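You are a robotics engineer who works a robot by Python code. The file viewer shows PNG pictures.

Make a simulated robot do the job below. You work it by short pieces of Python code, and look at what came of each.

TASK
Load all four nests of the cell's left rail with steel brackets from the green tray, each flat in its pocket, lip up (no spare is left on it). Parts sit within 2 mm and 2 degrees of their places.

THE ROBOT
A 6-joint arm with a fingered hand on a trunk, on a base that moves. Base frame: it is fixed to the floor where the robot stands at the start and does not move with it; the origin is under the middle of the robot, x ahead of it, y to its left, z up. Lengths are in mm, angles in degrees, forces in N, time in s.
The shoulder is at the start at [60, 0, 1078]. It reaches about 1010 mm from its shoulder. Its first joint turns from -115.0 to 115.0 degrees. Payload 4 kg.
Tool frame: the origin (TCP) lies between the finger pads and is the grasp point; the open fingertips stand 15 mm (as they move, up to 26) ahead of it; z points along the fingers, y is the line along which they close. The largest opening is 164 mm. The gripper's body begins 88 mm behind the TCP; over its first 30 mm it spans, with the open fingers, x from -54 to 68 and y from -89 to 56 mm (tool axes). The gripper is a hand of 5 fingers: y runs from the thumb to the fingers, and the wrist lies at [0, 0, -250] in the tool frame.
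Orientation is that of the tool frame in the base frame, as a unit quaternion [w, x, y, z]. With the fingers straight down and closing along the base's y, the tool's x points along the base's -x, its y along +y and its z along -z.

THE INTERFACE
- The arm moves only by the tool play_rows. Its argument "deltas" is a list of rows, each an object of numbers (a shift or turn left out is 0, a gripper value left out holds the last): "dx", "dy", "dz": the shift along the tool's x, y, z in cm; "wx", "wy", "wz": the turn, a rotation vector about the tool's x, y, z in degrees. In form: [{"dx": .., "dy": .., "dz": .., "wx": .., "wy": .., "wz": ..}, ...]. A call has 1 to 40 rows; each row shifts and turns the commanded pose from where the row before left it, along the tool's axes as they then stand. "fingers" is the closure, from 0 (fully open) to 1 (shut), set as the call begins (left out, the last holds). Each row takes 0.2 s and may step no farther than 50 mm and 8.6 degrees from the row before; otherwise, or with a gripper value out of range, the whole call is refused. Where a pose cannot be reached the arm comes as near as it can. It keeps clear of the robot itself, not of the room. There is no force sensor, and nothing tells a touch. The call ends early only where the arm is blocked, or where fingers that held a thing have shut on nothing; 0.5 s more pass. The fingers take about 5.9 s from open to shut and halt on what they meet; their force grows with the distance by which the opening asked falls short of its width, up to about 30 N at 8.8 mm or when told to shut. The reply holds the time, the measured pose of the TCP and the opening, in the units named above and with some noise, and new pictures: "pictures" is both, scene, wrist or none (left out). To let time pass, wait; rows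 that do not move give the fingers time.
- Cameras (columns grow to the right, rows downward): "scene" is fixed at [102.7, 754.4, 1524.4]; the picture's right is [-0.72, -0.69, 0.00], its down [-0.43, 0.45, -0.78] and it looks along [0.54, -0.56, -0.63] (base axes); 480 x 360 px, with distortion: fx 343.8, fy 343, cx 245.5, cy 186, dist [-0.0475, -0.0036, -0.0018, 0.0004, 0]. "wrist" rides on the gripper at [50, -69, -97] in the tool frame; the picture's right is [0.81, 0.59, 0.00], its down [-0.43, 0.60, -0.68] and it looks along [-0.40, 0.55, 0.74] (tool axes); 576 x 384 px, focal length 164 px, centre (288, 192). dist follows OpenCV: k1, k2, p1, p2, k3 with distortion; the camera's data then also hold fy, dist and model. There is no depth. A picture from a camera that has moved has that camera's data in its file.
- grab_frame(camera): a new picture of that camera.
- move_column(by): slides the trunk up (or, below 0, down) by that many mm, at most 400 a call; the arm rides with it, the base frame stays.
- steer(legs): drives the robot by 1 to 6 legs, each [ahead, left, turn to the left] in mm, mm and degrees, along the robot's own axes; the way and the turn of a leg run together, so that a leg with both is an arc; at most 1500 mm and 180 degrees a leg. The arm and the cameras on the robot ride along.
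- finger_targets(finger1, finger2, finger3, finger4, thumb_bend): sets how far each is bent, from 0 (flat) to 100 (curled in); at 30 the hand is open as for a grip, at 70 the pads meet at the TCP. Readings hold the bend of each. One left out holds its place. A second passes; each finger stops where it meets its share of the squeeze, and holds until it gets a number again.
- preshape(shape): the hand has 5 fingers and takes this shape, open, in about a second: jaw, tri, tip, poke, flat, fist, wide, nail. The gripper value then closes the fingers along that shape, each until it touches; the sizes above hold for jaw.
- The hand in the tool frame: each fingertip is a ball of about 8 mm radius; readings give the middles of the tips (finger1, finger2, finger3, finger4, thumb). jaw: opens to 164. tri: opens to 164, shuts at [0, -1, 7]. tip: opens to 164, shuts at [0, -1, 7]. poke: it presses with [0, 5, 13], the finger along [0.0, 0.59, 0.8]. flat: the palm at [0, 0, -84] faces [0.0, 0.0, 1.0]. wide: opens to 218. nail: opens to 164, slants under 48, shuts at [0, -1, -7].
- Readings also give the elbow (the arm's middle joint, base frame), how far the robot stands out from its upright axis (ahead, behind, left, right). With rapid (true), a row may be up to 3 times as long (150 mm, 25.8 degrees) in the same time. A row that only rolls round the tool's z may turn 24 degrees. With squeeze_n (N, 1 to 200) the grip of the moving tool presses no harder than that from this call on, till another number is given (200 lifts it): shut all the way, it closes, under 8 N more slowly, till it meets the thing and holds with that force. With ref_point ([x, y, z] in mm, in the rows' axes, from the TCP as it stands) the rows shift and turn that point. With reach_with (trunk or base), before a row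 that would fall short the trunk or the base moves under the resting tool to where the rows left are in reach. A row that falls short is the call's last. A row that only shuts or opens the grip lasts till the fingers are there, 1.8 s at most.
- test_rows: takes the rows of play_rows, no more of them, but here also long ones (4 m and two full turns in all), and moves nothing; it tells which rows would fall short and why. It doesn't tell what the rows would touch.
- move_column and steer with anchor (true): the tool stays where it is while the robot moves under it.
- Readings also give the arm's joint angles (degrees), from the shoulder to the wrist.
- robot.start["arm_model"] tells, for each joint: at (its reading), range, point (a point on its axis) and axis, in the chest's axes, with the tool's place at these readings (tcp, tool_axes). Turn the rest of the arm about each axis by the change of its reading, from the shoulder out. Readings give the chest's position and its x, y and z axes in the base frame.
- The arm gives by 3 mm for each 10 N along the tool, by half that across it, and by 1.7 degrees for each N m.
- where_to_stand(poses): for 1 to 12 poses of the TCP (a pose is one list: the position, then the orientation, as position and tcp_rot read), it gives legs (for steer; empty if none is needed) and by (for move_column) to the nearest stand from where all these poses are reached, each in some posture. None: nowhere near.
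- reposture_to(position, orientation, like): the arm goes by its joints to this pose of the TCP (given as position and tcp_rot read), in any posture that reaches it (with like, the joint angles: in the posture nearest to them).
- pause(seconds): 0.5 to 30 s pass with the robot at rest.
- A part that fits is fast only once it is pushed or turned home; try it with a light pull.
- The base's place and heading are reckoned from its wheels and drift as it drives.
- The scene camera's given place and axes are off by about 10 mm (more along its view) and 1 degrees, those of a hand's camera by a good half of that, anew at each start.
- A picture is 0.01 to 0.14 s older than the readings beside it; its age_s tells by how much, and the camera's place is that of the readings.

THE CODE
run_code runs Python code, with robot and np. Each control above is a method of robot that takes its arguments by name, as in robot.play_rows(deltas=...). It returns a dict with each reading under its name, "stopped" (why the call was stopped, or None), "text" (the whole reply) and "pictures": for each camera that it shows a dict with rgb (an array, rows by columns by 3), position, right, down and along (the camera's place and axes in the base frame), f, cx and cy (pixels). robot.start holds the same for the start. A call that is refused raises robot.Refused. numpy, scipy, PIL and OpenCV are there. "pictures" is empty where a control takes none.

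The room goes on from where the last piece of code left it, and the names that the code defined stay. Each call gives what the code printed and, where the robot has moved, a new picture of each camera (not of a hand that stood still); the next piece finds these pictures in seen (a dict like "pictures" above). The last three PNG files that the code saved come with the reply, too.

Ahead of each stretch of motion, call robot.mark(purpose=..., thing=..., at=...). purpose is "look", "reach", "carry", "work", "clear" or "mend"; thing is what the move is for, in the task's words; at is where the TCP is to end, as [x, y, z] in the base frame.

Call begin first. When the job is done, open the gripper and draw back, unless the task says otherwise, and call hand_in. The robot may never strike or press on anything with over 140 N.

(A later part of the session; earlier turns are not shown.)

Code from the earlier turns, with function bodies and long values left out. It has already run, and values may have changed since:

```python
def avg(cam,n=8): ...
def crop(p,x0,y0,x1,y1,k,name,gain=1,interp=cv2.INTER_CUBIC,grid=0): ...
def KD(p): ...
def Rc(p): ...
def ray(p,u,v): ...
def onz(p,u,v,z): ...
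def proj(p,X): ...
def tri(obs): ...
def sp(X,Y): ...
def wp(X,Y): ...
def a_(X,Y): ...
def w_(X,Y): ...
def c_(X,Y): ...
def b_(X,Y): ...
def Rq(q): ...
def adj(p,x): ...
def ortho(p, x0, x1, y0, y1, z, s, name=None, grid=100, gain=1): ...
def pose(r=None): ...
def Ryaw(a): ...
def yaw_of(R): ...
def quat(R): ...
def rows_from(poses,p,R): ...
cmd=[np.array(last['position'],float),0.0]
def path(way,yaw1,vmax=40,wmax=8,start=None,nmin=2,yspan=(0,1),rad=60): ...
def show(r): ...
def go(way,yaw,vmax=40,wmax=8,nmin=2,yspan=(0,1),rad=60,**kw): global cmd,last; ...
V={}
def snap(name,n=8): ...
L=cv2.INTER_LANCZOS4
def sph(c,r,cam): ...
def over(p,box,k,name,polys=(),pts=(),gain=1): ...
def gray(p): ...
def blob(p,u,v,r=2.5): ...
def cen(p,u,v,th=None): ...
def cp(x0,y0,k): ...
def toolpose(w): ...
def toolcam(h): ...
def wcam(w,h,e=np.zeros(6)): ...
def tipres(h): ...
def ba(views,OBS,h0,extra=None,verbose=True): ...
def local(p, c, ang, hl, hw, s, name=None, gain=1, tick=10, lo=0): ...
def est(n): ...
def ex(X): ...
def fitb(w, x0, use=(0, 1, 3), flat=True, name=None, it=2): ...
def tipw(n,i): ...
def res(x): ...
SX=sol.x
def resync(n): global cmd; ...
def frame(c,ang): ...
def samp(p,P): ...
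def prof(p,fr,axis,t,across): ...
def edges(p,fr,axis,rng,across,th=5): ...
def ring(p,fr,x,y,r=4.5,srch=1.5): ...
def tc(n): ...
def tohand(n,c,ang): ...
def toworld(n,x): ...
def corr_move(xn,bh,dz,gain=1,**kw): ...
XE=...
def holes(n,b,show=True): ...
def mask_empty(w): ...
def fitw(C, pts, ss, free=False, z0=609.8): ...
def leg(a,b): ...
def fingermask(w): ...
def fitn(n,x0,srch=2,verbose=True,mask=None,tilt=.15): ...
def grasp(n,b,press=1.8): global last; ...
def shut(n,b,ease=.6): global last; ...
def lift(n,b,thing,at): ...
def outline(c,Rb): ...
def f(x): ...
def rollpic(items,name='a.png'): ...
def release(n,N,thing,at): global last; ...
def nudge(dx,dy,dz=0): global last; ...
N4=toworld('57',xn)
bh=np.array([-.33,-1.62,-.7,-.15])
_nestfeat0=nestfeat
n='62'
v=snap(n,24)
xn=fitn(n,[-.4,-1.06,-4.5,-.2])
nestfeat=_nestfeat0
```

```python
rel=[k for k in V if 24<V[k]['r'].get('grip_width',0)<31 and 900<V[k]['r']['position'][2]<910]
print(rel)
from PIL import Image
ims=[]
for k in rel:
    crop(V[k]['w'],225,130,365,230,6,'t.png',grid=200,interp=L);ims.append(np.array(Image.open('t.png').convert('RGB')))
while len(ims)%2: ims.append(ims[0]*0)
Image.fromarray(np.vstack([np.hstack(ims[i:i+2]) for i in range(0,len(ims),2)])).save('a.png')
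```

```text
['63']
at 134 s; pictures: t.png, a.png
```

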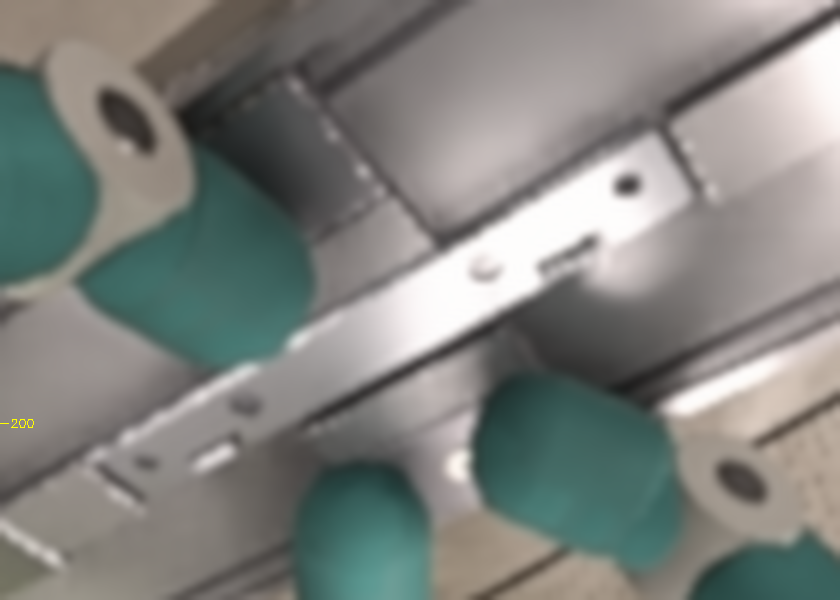

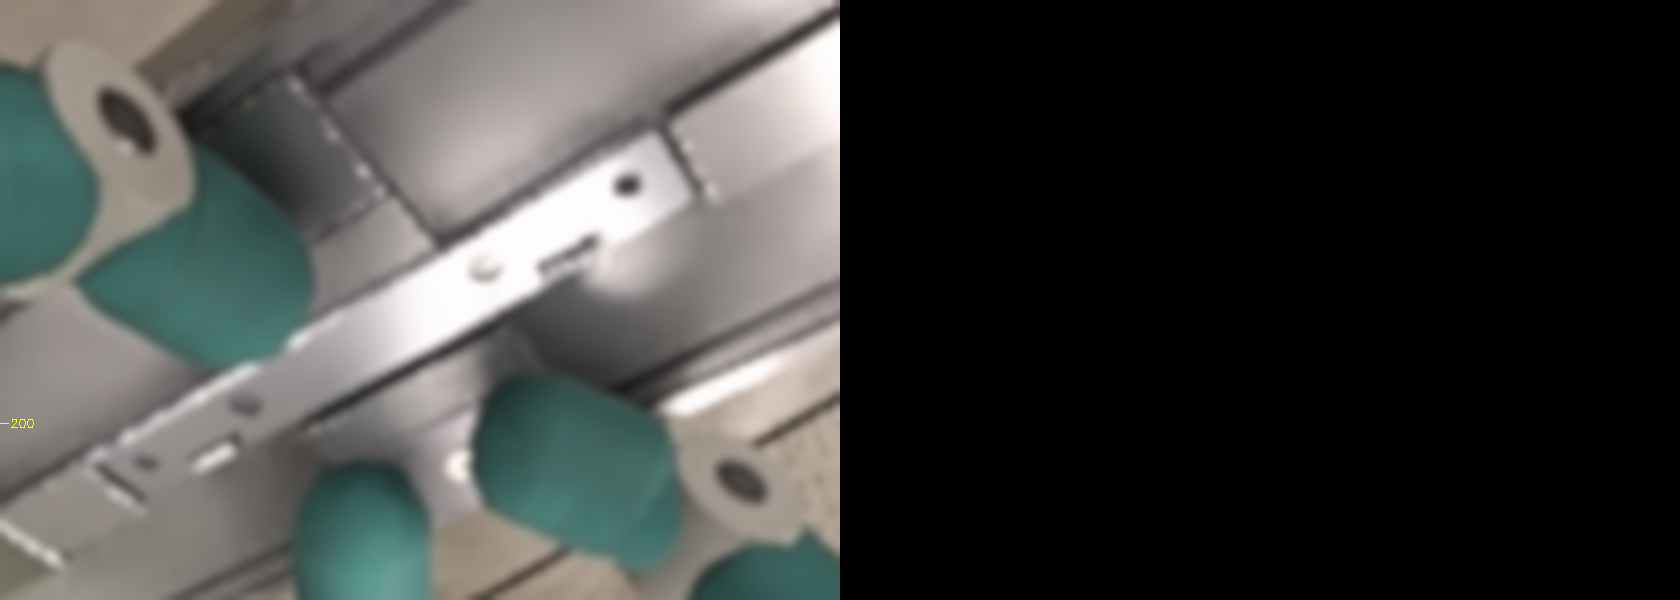

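```python
for k in V:
    r=V[k]['r']
    if 895<r['position'][2]<915: print(k,r['position'],r.get('grip_width'))
rel=[k for k in V if 18<V[k]['r'].get('grip_width',0)<50 and 900<V[k]['r']['position'][2]<910]
print(rel)
ims=[]
for k in rel:
    crop(V[k]['w'],225,130,365,230,6,'a.png',grid=200,interp=L);ims.append(np.array(Image.open('a.png').convert('RGB')))
while len(ims)%2: ims.append(ims[0]*0)
Image.fromarray(np.vstack([np.hstack(ims[i:i+2]) for i in range(0,len(ims),2)])).save('a.png')
```

```text
15 [736.0, 432.9, 911.4] 92.2
16 [736.2, 433.0, 911.7] 97.7
17 [737.0, 434.0, 907.6] 99.1
18 [735.6, 433.1, 905.8] 99.1
19 [735.5, 433.0, 905.4] 12.7
28 [1013.7, 403.5, 909.1] 86.0
29 [1012.1, 406.3, 908.7] 86.0
30 [1011.7, 407.5, 905.9] 89.4
31 [1011.8, 407.6, 905.7] 23.5
45 [1209.7, 388.4, 913.1] 90.9
46 [1211.4, 388.9, 907.0] 90.9
47 [1212.6, 388.0, 905.9] 90.9
47b [1212.7, 388.0, 905.9] 90.9
47c [1212.7, 388.0, 905.9] 90.9
47d [1209.9, 388.2, 905.5] 90.9
48 [1209.8, 388.2, 905.5] 23.2
58 [1413.3, 371.9, 914.1] 86.4
59 [1412.7, 371.5, 907.8] 86.8
60 [1412.3, 371.5, 906.8] 90.3
61 [1412.8, 371.8, 906.6] 93.3
62 [1413.3, 371.4, 906.3] 93.7
63 [1413.6, 371.5, 905.3] 27.4
['31', '48', '63']
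at 134 s; pictures: a.png
```

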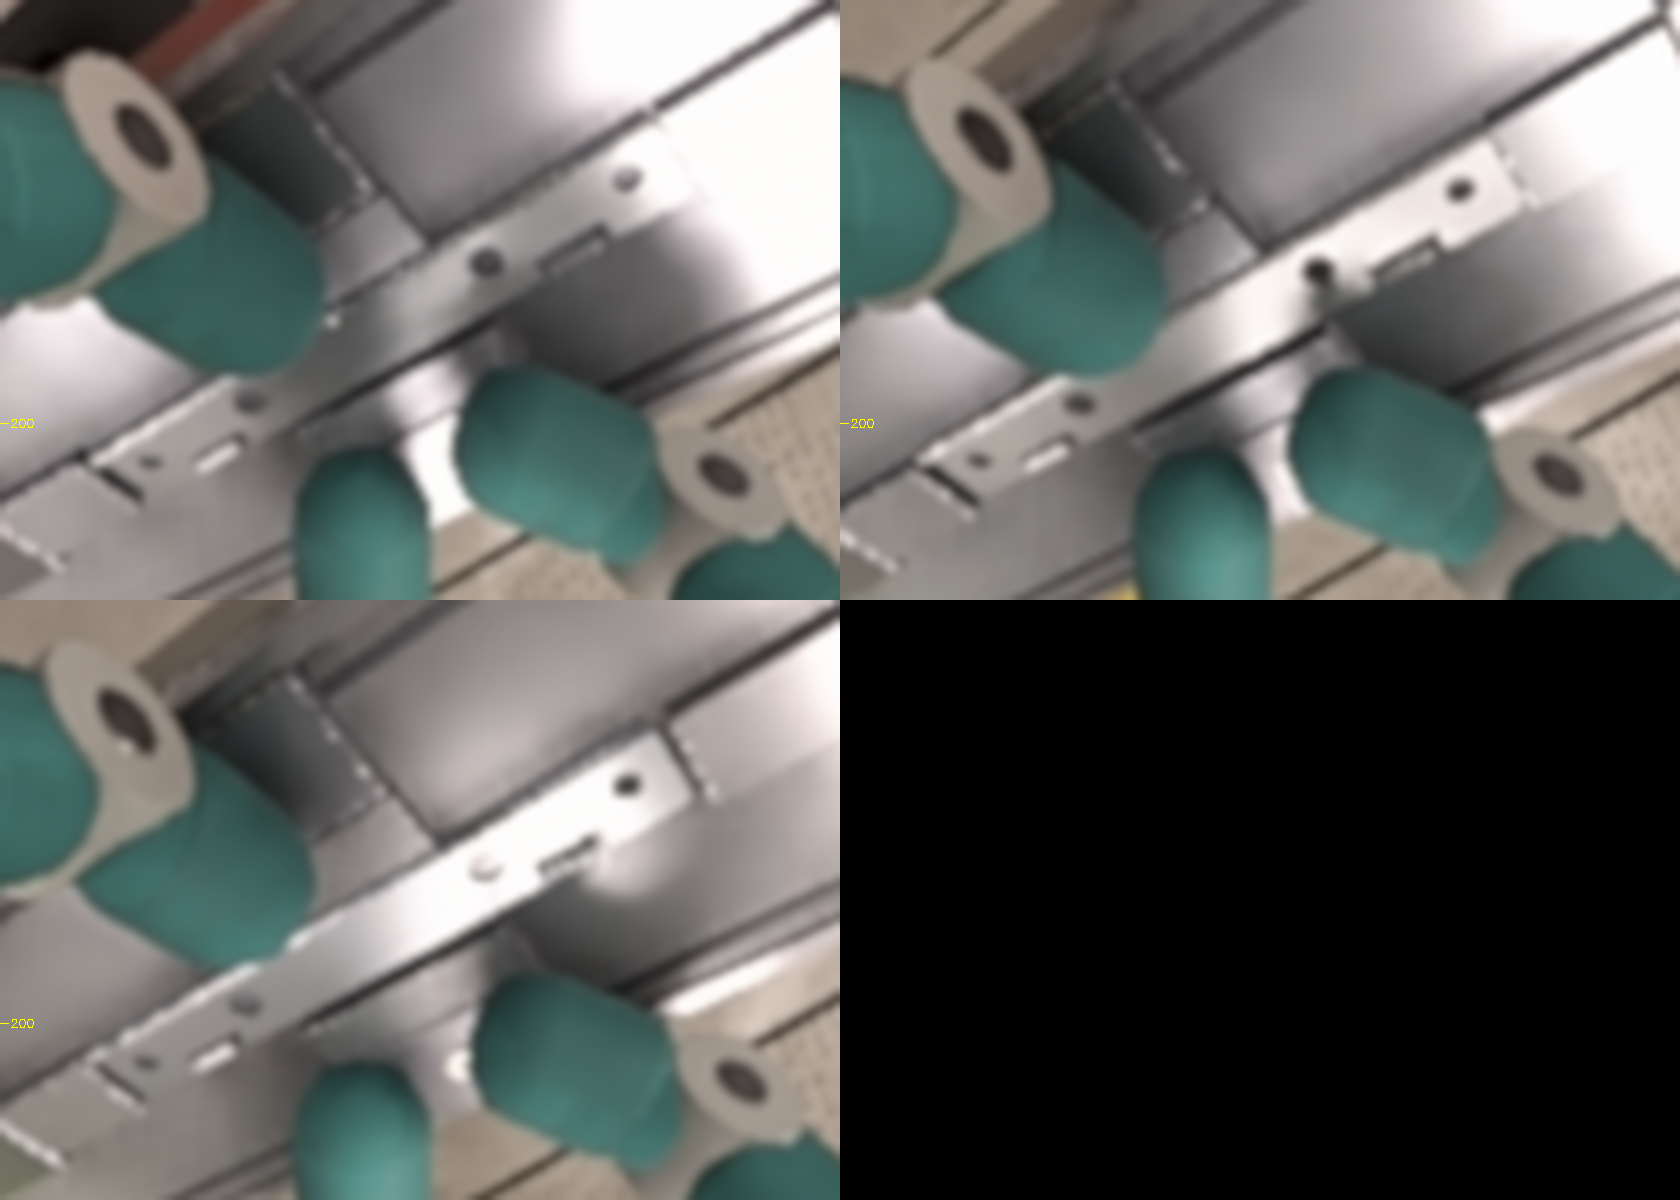

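```python
p0=cmd[0].copy()
way=[p0+[0,0,35],np.array([1332,403,995.])]
rows=path(way,cmd[1],25,8,nmin=2,yspan=(0,1),rad=15)
t=robot.test_rows(deltas=rows);print(t['text'] if isinstance(t,dict) else t)
print(np.round([[r.get(k,0) for k in('dx','dy','dz')] for r in rows],2))
```

```text
every row is in reach
fingertips at the last pose, as now bent (base frame): [[1224.0, 375.0, 1001.0], [1322.0, 421.0, 1003.0], [1346.0, 419.0, 1003.0], [1439.0, 361.0, 1002.0], [1331.0, 383.0, 1003.0]]
[[ 0.    0.   -0.34]
 [ 0.    0.   -1.03]
 [ 0.18  0.05 -1.69]
 [ 1.61  0.47 -1.64]
 [ 1.94  0.57 -1.29]
 [ 1.94  0.57 -1.29]
 [ 1.38  0.41 -0.92]
 [ 0.83  0.24 -0.55]
 [ 0.28  0.08 -0.18]]
at 134 s; pictures: scene, wrist
```

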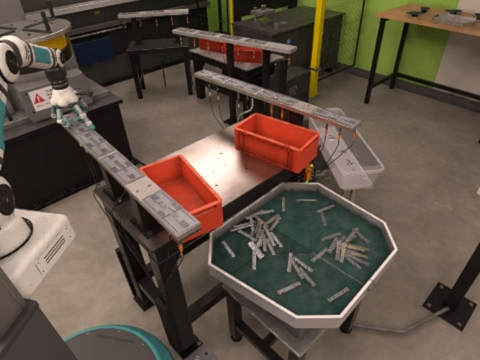

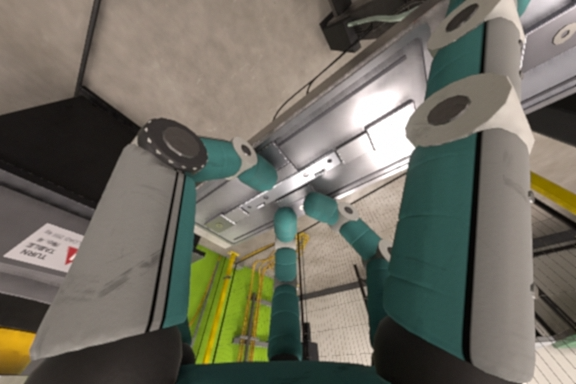

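```python
end=np.array([1285,440,1025.])
way=[p0+[0,0,38],end]
rows=path(way,cmd[1],28,8,nmin=2,yspan=(0,1),rad=15)
t=robot.test_rows(deltas=rows);print(t['text'])
if not t['text'].startswith('every row'):
    end=np.array([1332,403,995.]);way=[p0+[0,0,35],end]
robot.mark(purpose='clear',thing='fourth steel bracket in the fourth nest',at=[float(a) for a in end])
go(way,cmd[1],vmax=28,rad=15,fingers=0.5)
v=snap('64',32)
crop(v['w'],0,0,576,384,3,'a.png',grid=100,interp=L)
crop(v['s'],40,90,220,250,8,'b.png',grid=50,interp=L)
```

```text
every row is in reach
fingertips at the last pose, as now bent (base frame): [[1177.0, 412.0, 1031.0], [1275.0, 458.0, 1033.0], [1299.0, 456.0, 1033.0], [1392.0, 398.0, 1032.0], [1284.0, 420.0, 1033.0]]
11 rows
{'stopped': None, 't': 137.1, 'position': [1286.0, 440.8, 1024.2], 'grip_width': 82.5, 'joint angles': [-18.2, 20.0, 0.0, 92.4, 0.4, 67.1, -124.8], 'robot x, y, heading': [815.2, 826.9, -56.7], 'trunk travel left (down, up)': [-606.0, 384.0]}
yaw -3.78 z axis [-0.0021, -0.0019, -1.0] tips [[112.4, -36.6, -11.1], [29.6, 40.1, 6.6], [-29.3, 40.3, 7.2], [-110.9, -36.8, -8.9], [-0.5, -49.1, 6.0]]
at 137 s; pictures: scene, wrist, a.png, b.png
```

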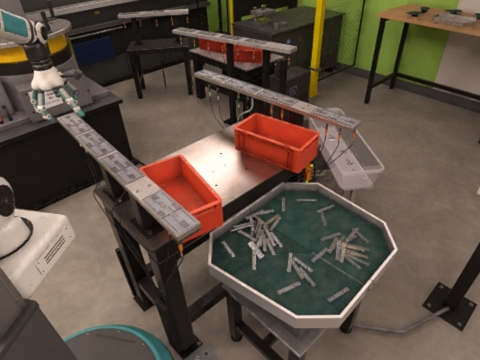

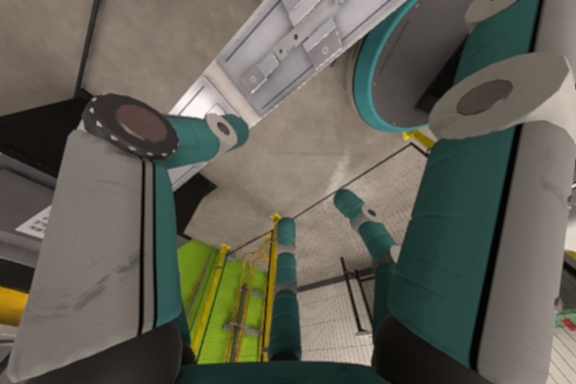

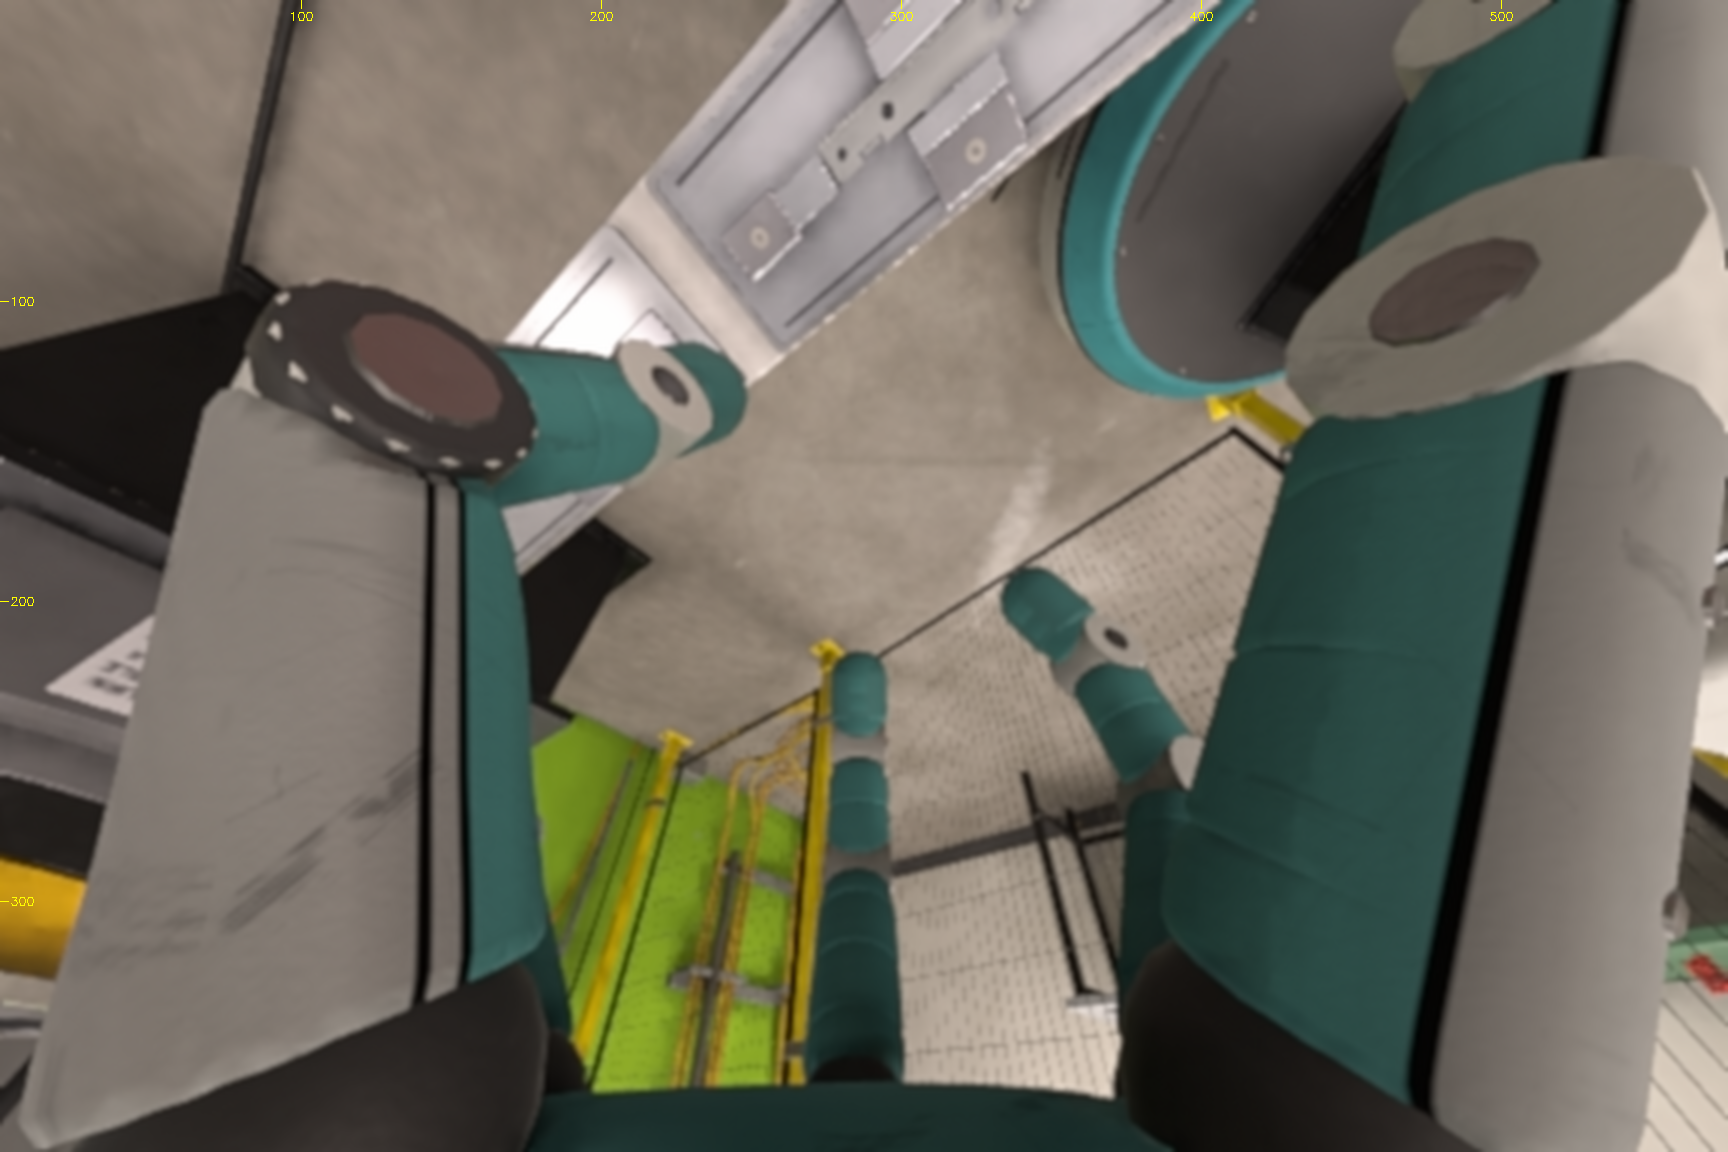

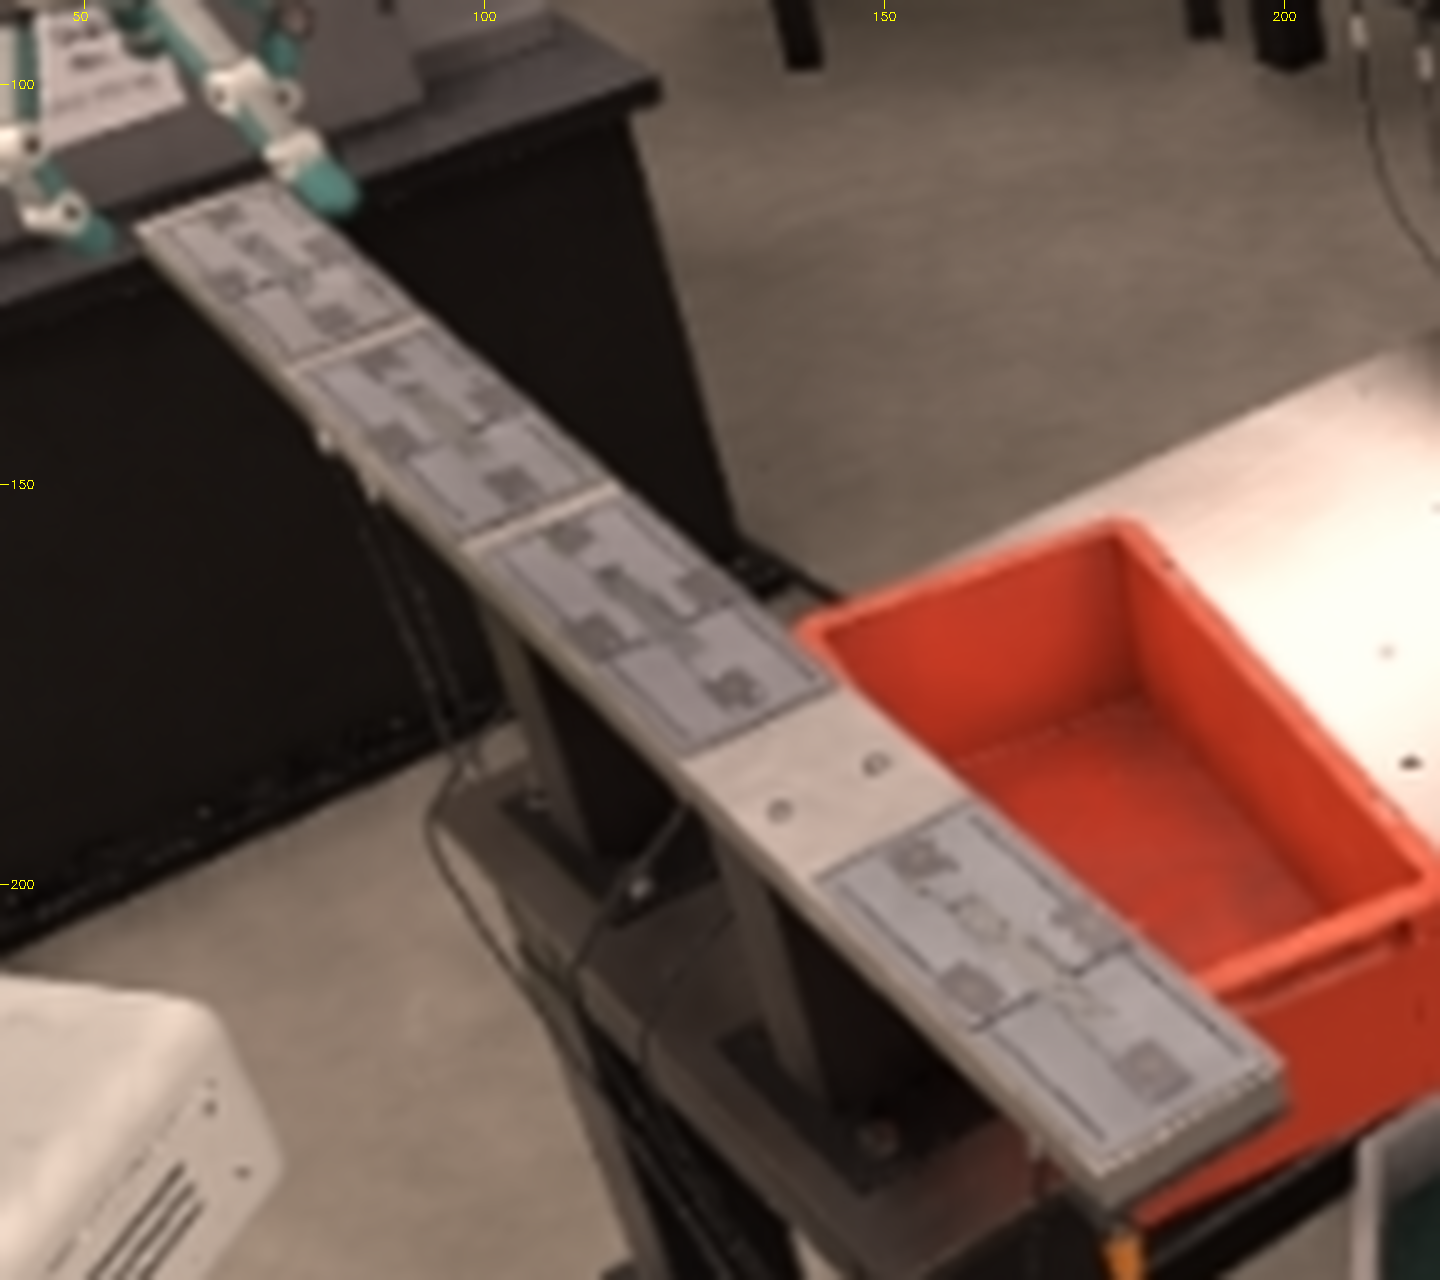

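```python
import cv2
s1=avg('scene',96);s0=V['0']['s']
C1=adj(s1,SX);C0=adj(s0,SX)
rowsI=[]
for c in [(733,431),(1013,415),(1215,403),(1419,390)]:
    r=[]
    for C in (C0,C1):
        local(C,np.array([c[0],c[1],904.]),-3.4,95,36,.25,'a.png',tick=20);r.append(np.array(Image.open('a.png').convert('RGB')))
    rowsI.append(np.hstack(r))
im=np.vstack(rowsI).astype(float);im=np.clip((im-80)*2.2,0,255).astype(np.uint8)
Image.fromarray(im).save('a.png')
a=np.asarray(s0['rgb'],float);b=np.asarray(s1['rgb'],float)
g=np.median(b[a>30]/a[a>30]);d=np.clip(128+4*(b/g-a),0,255).astype(np.uint8)
Image.fromarray(cv2.resize(d,None,fx=3,fy=3,interpolation=cv2.INTER_CUBIC)).save('b.png');print(g)
```

```text
0.9989615784008308
at 137 s; pictures: a.png, b.png
```

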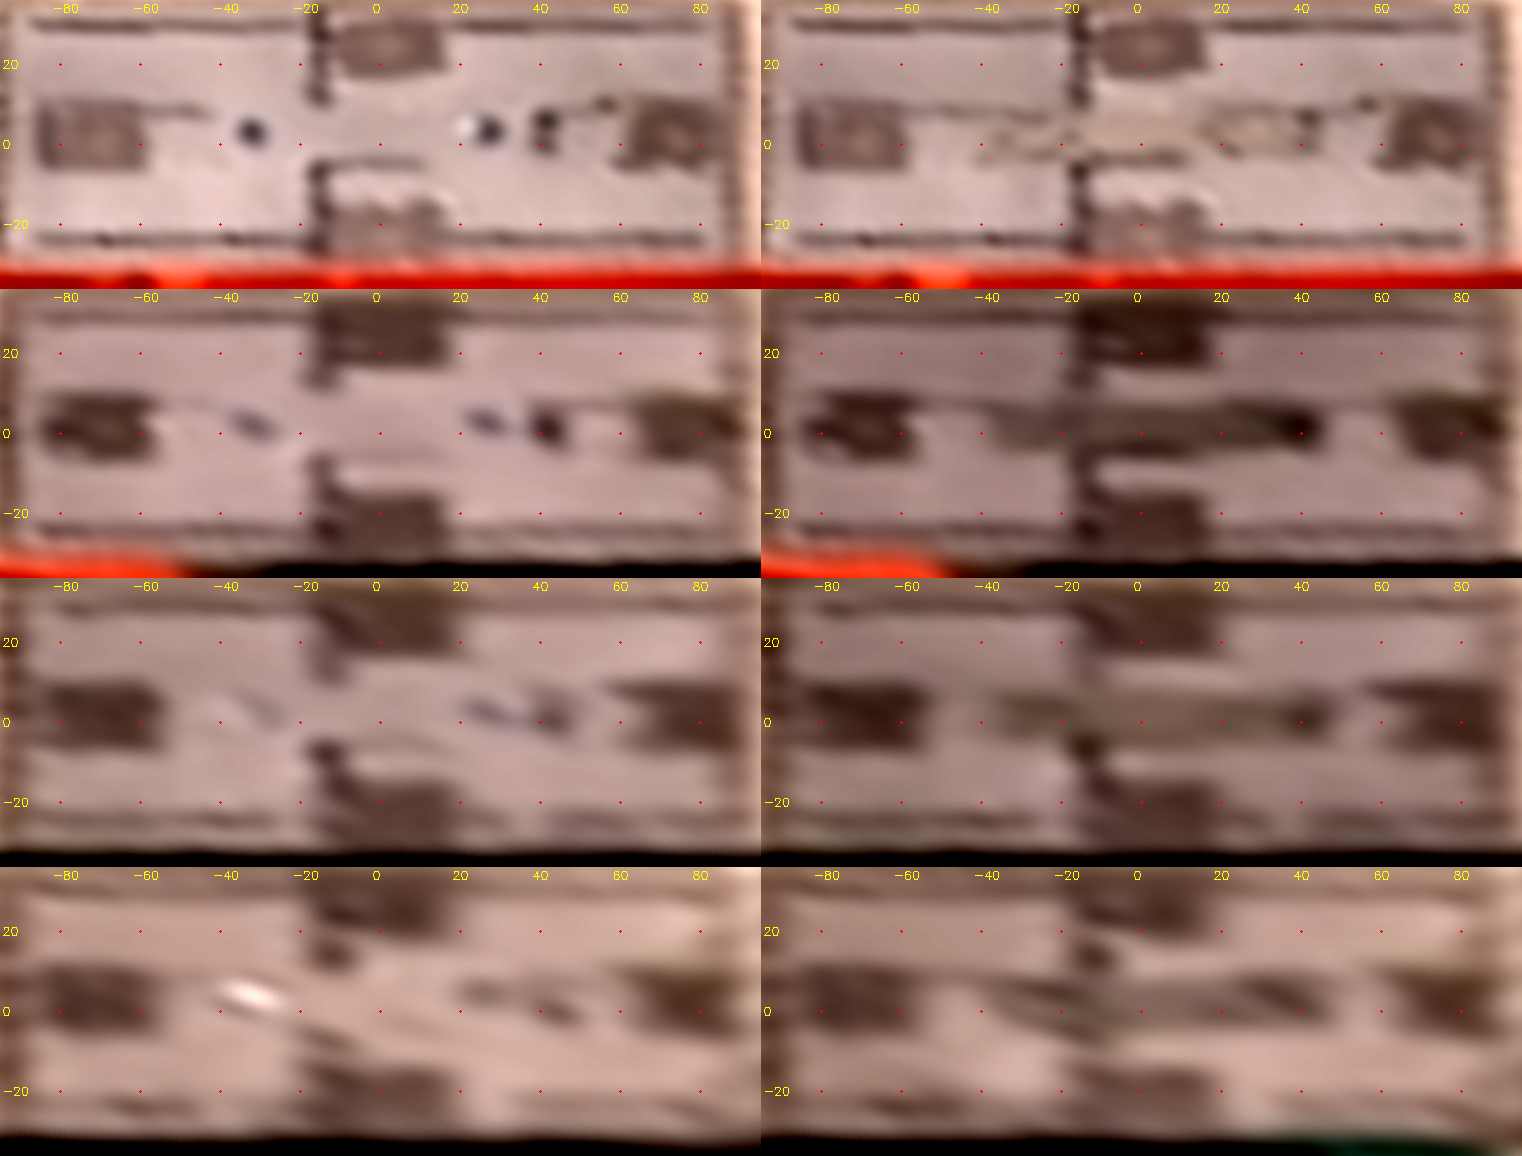

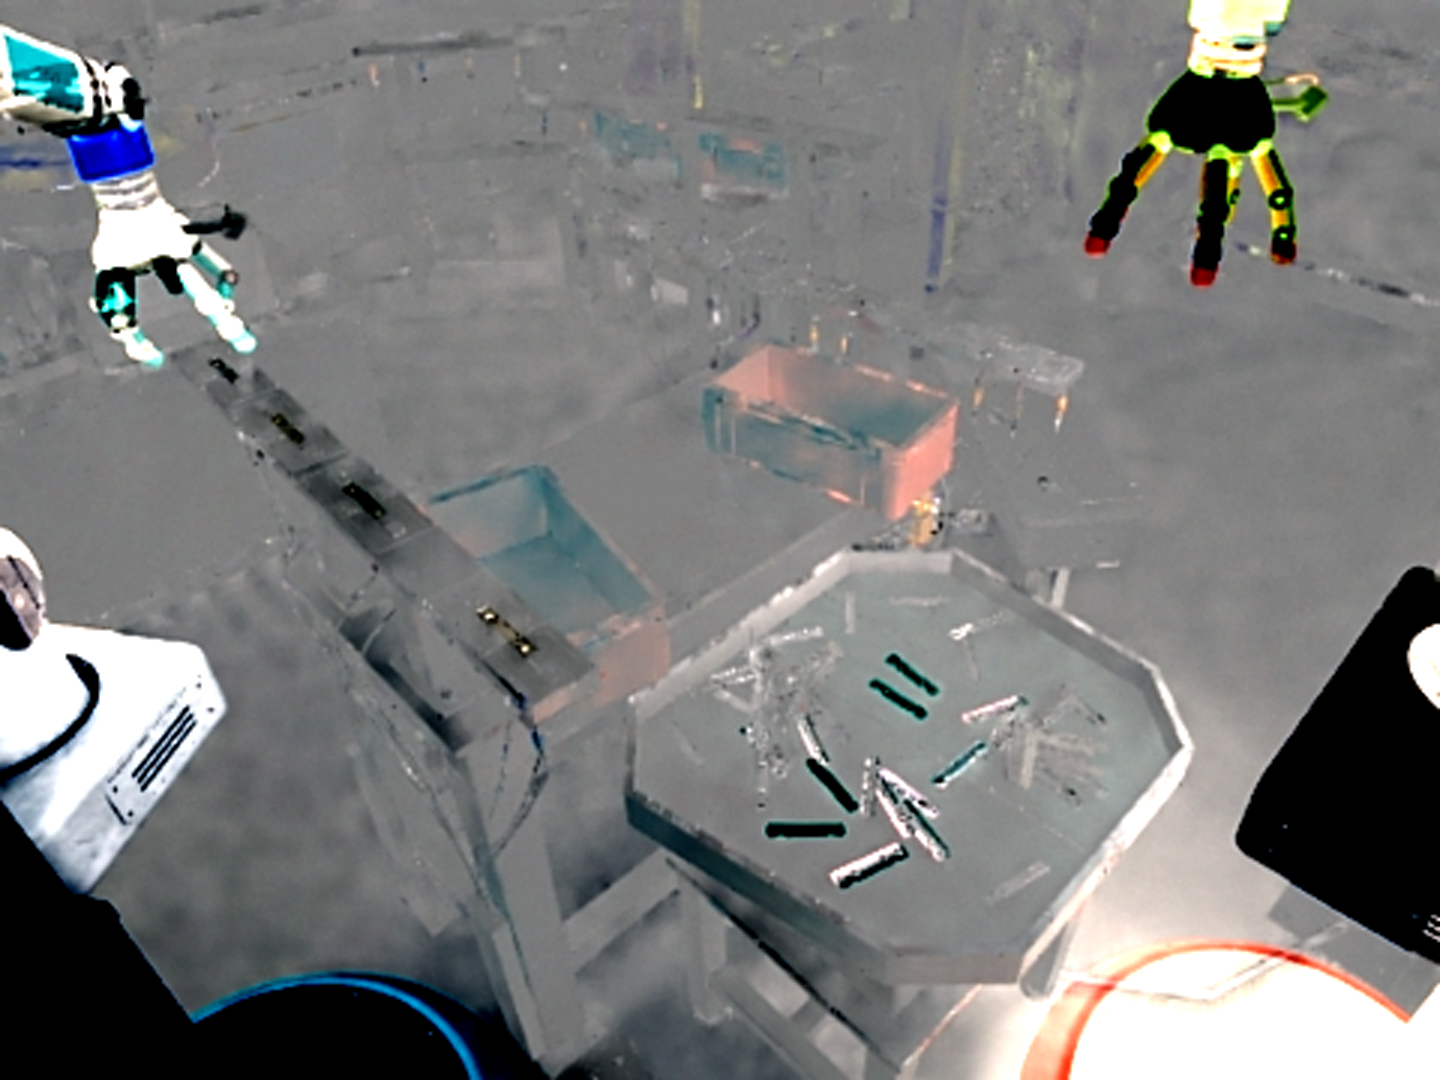

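Request:
hand_in()

```text
Handed in.
```

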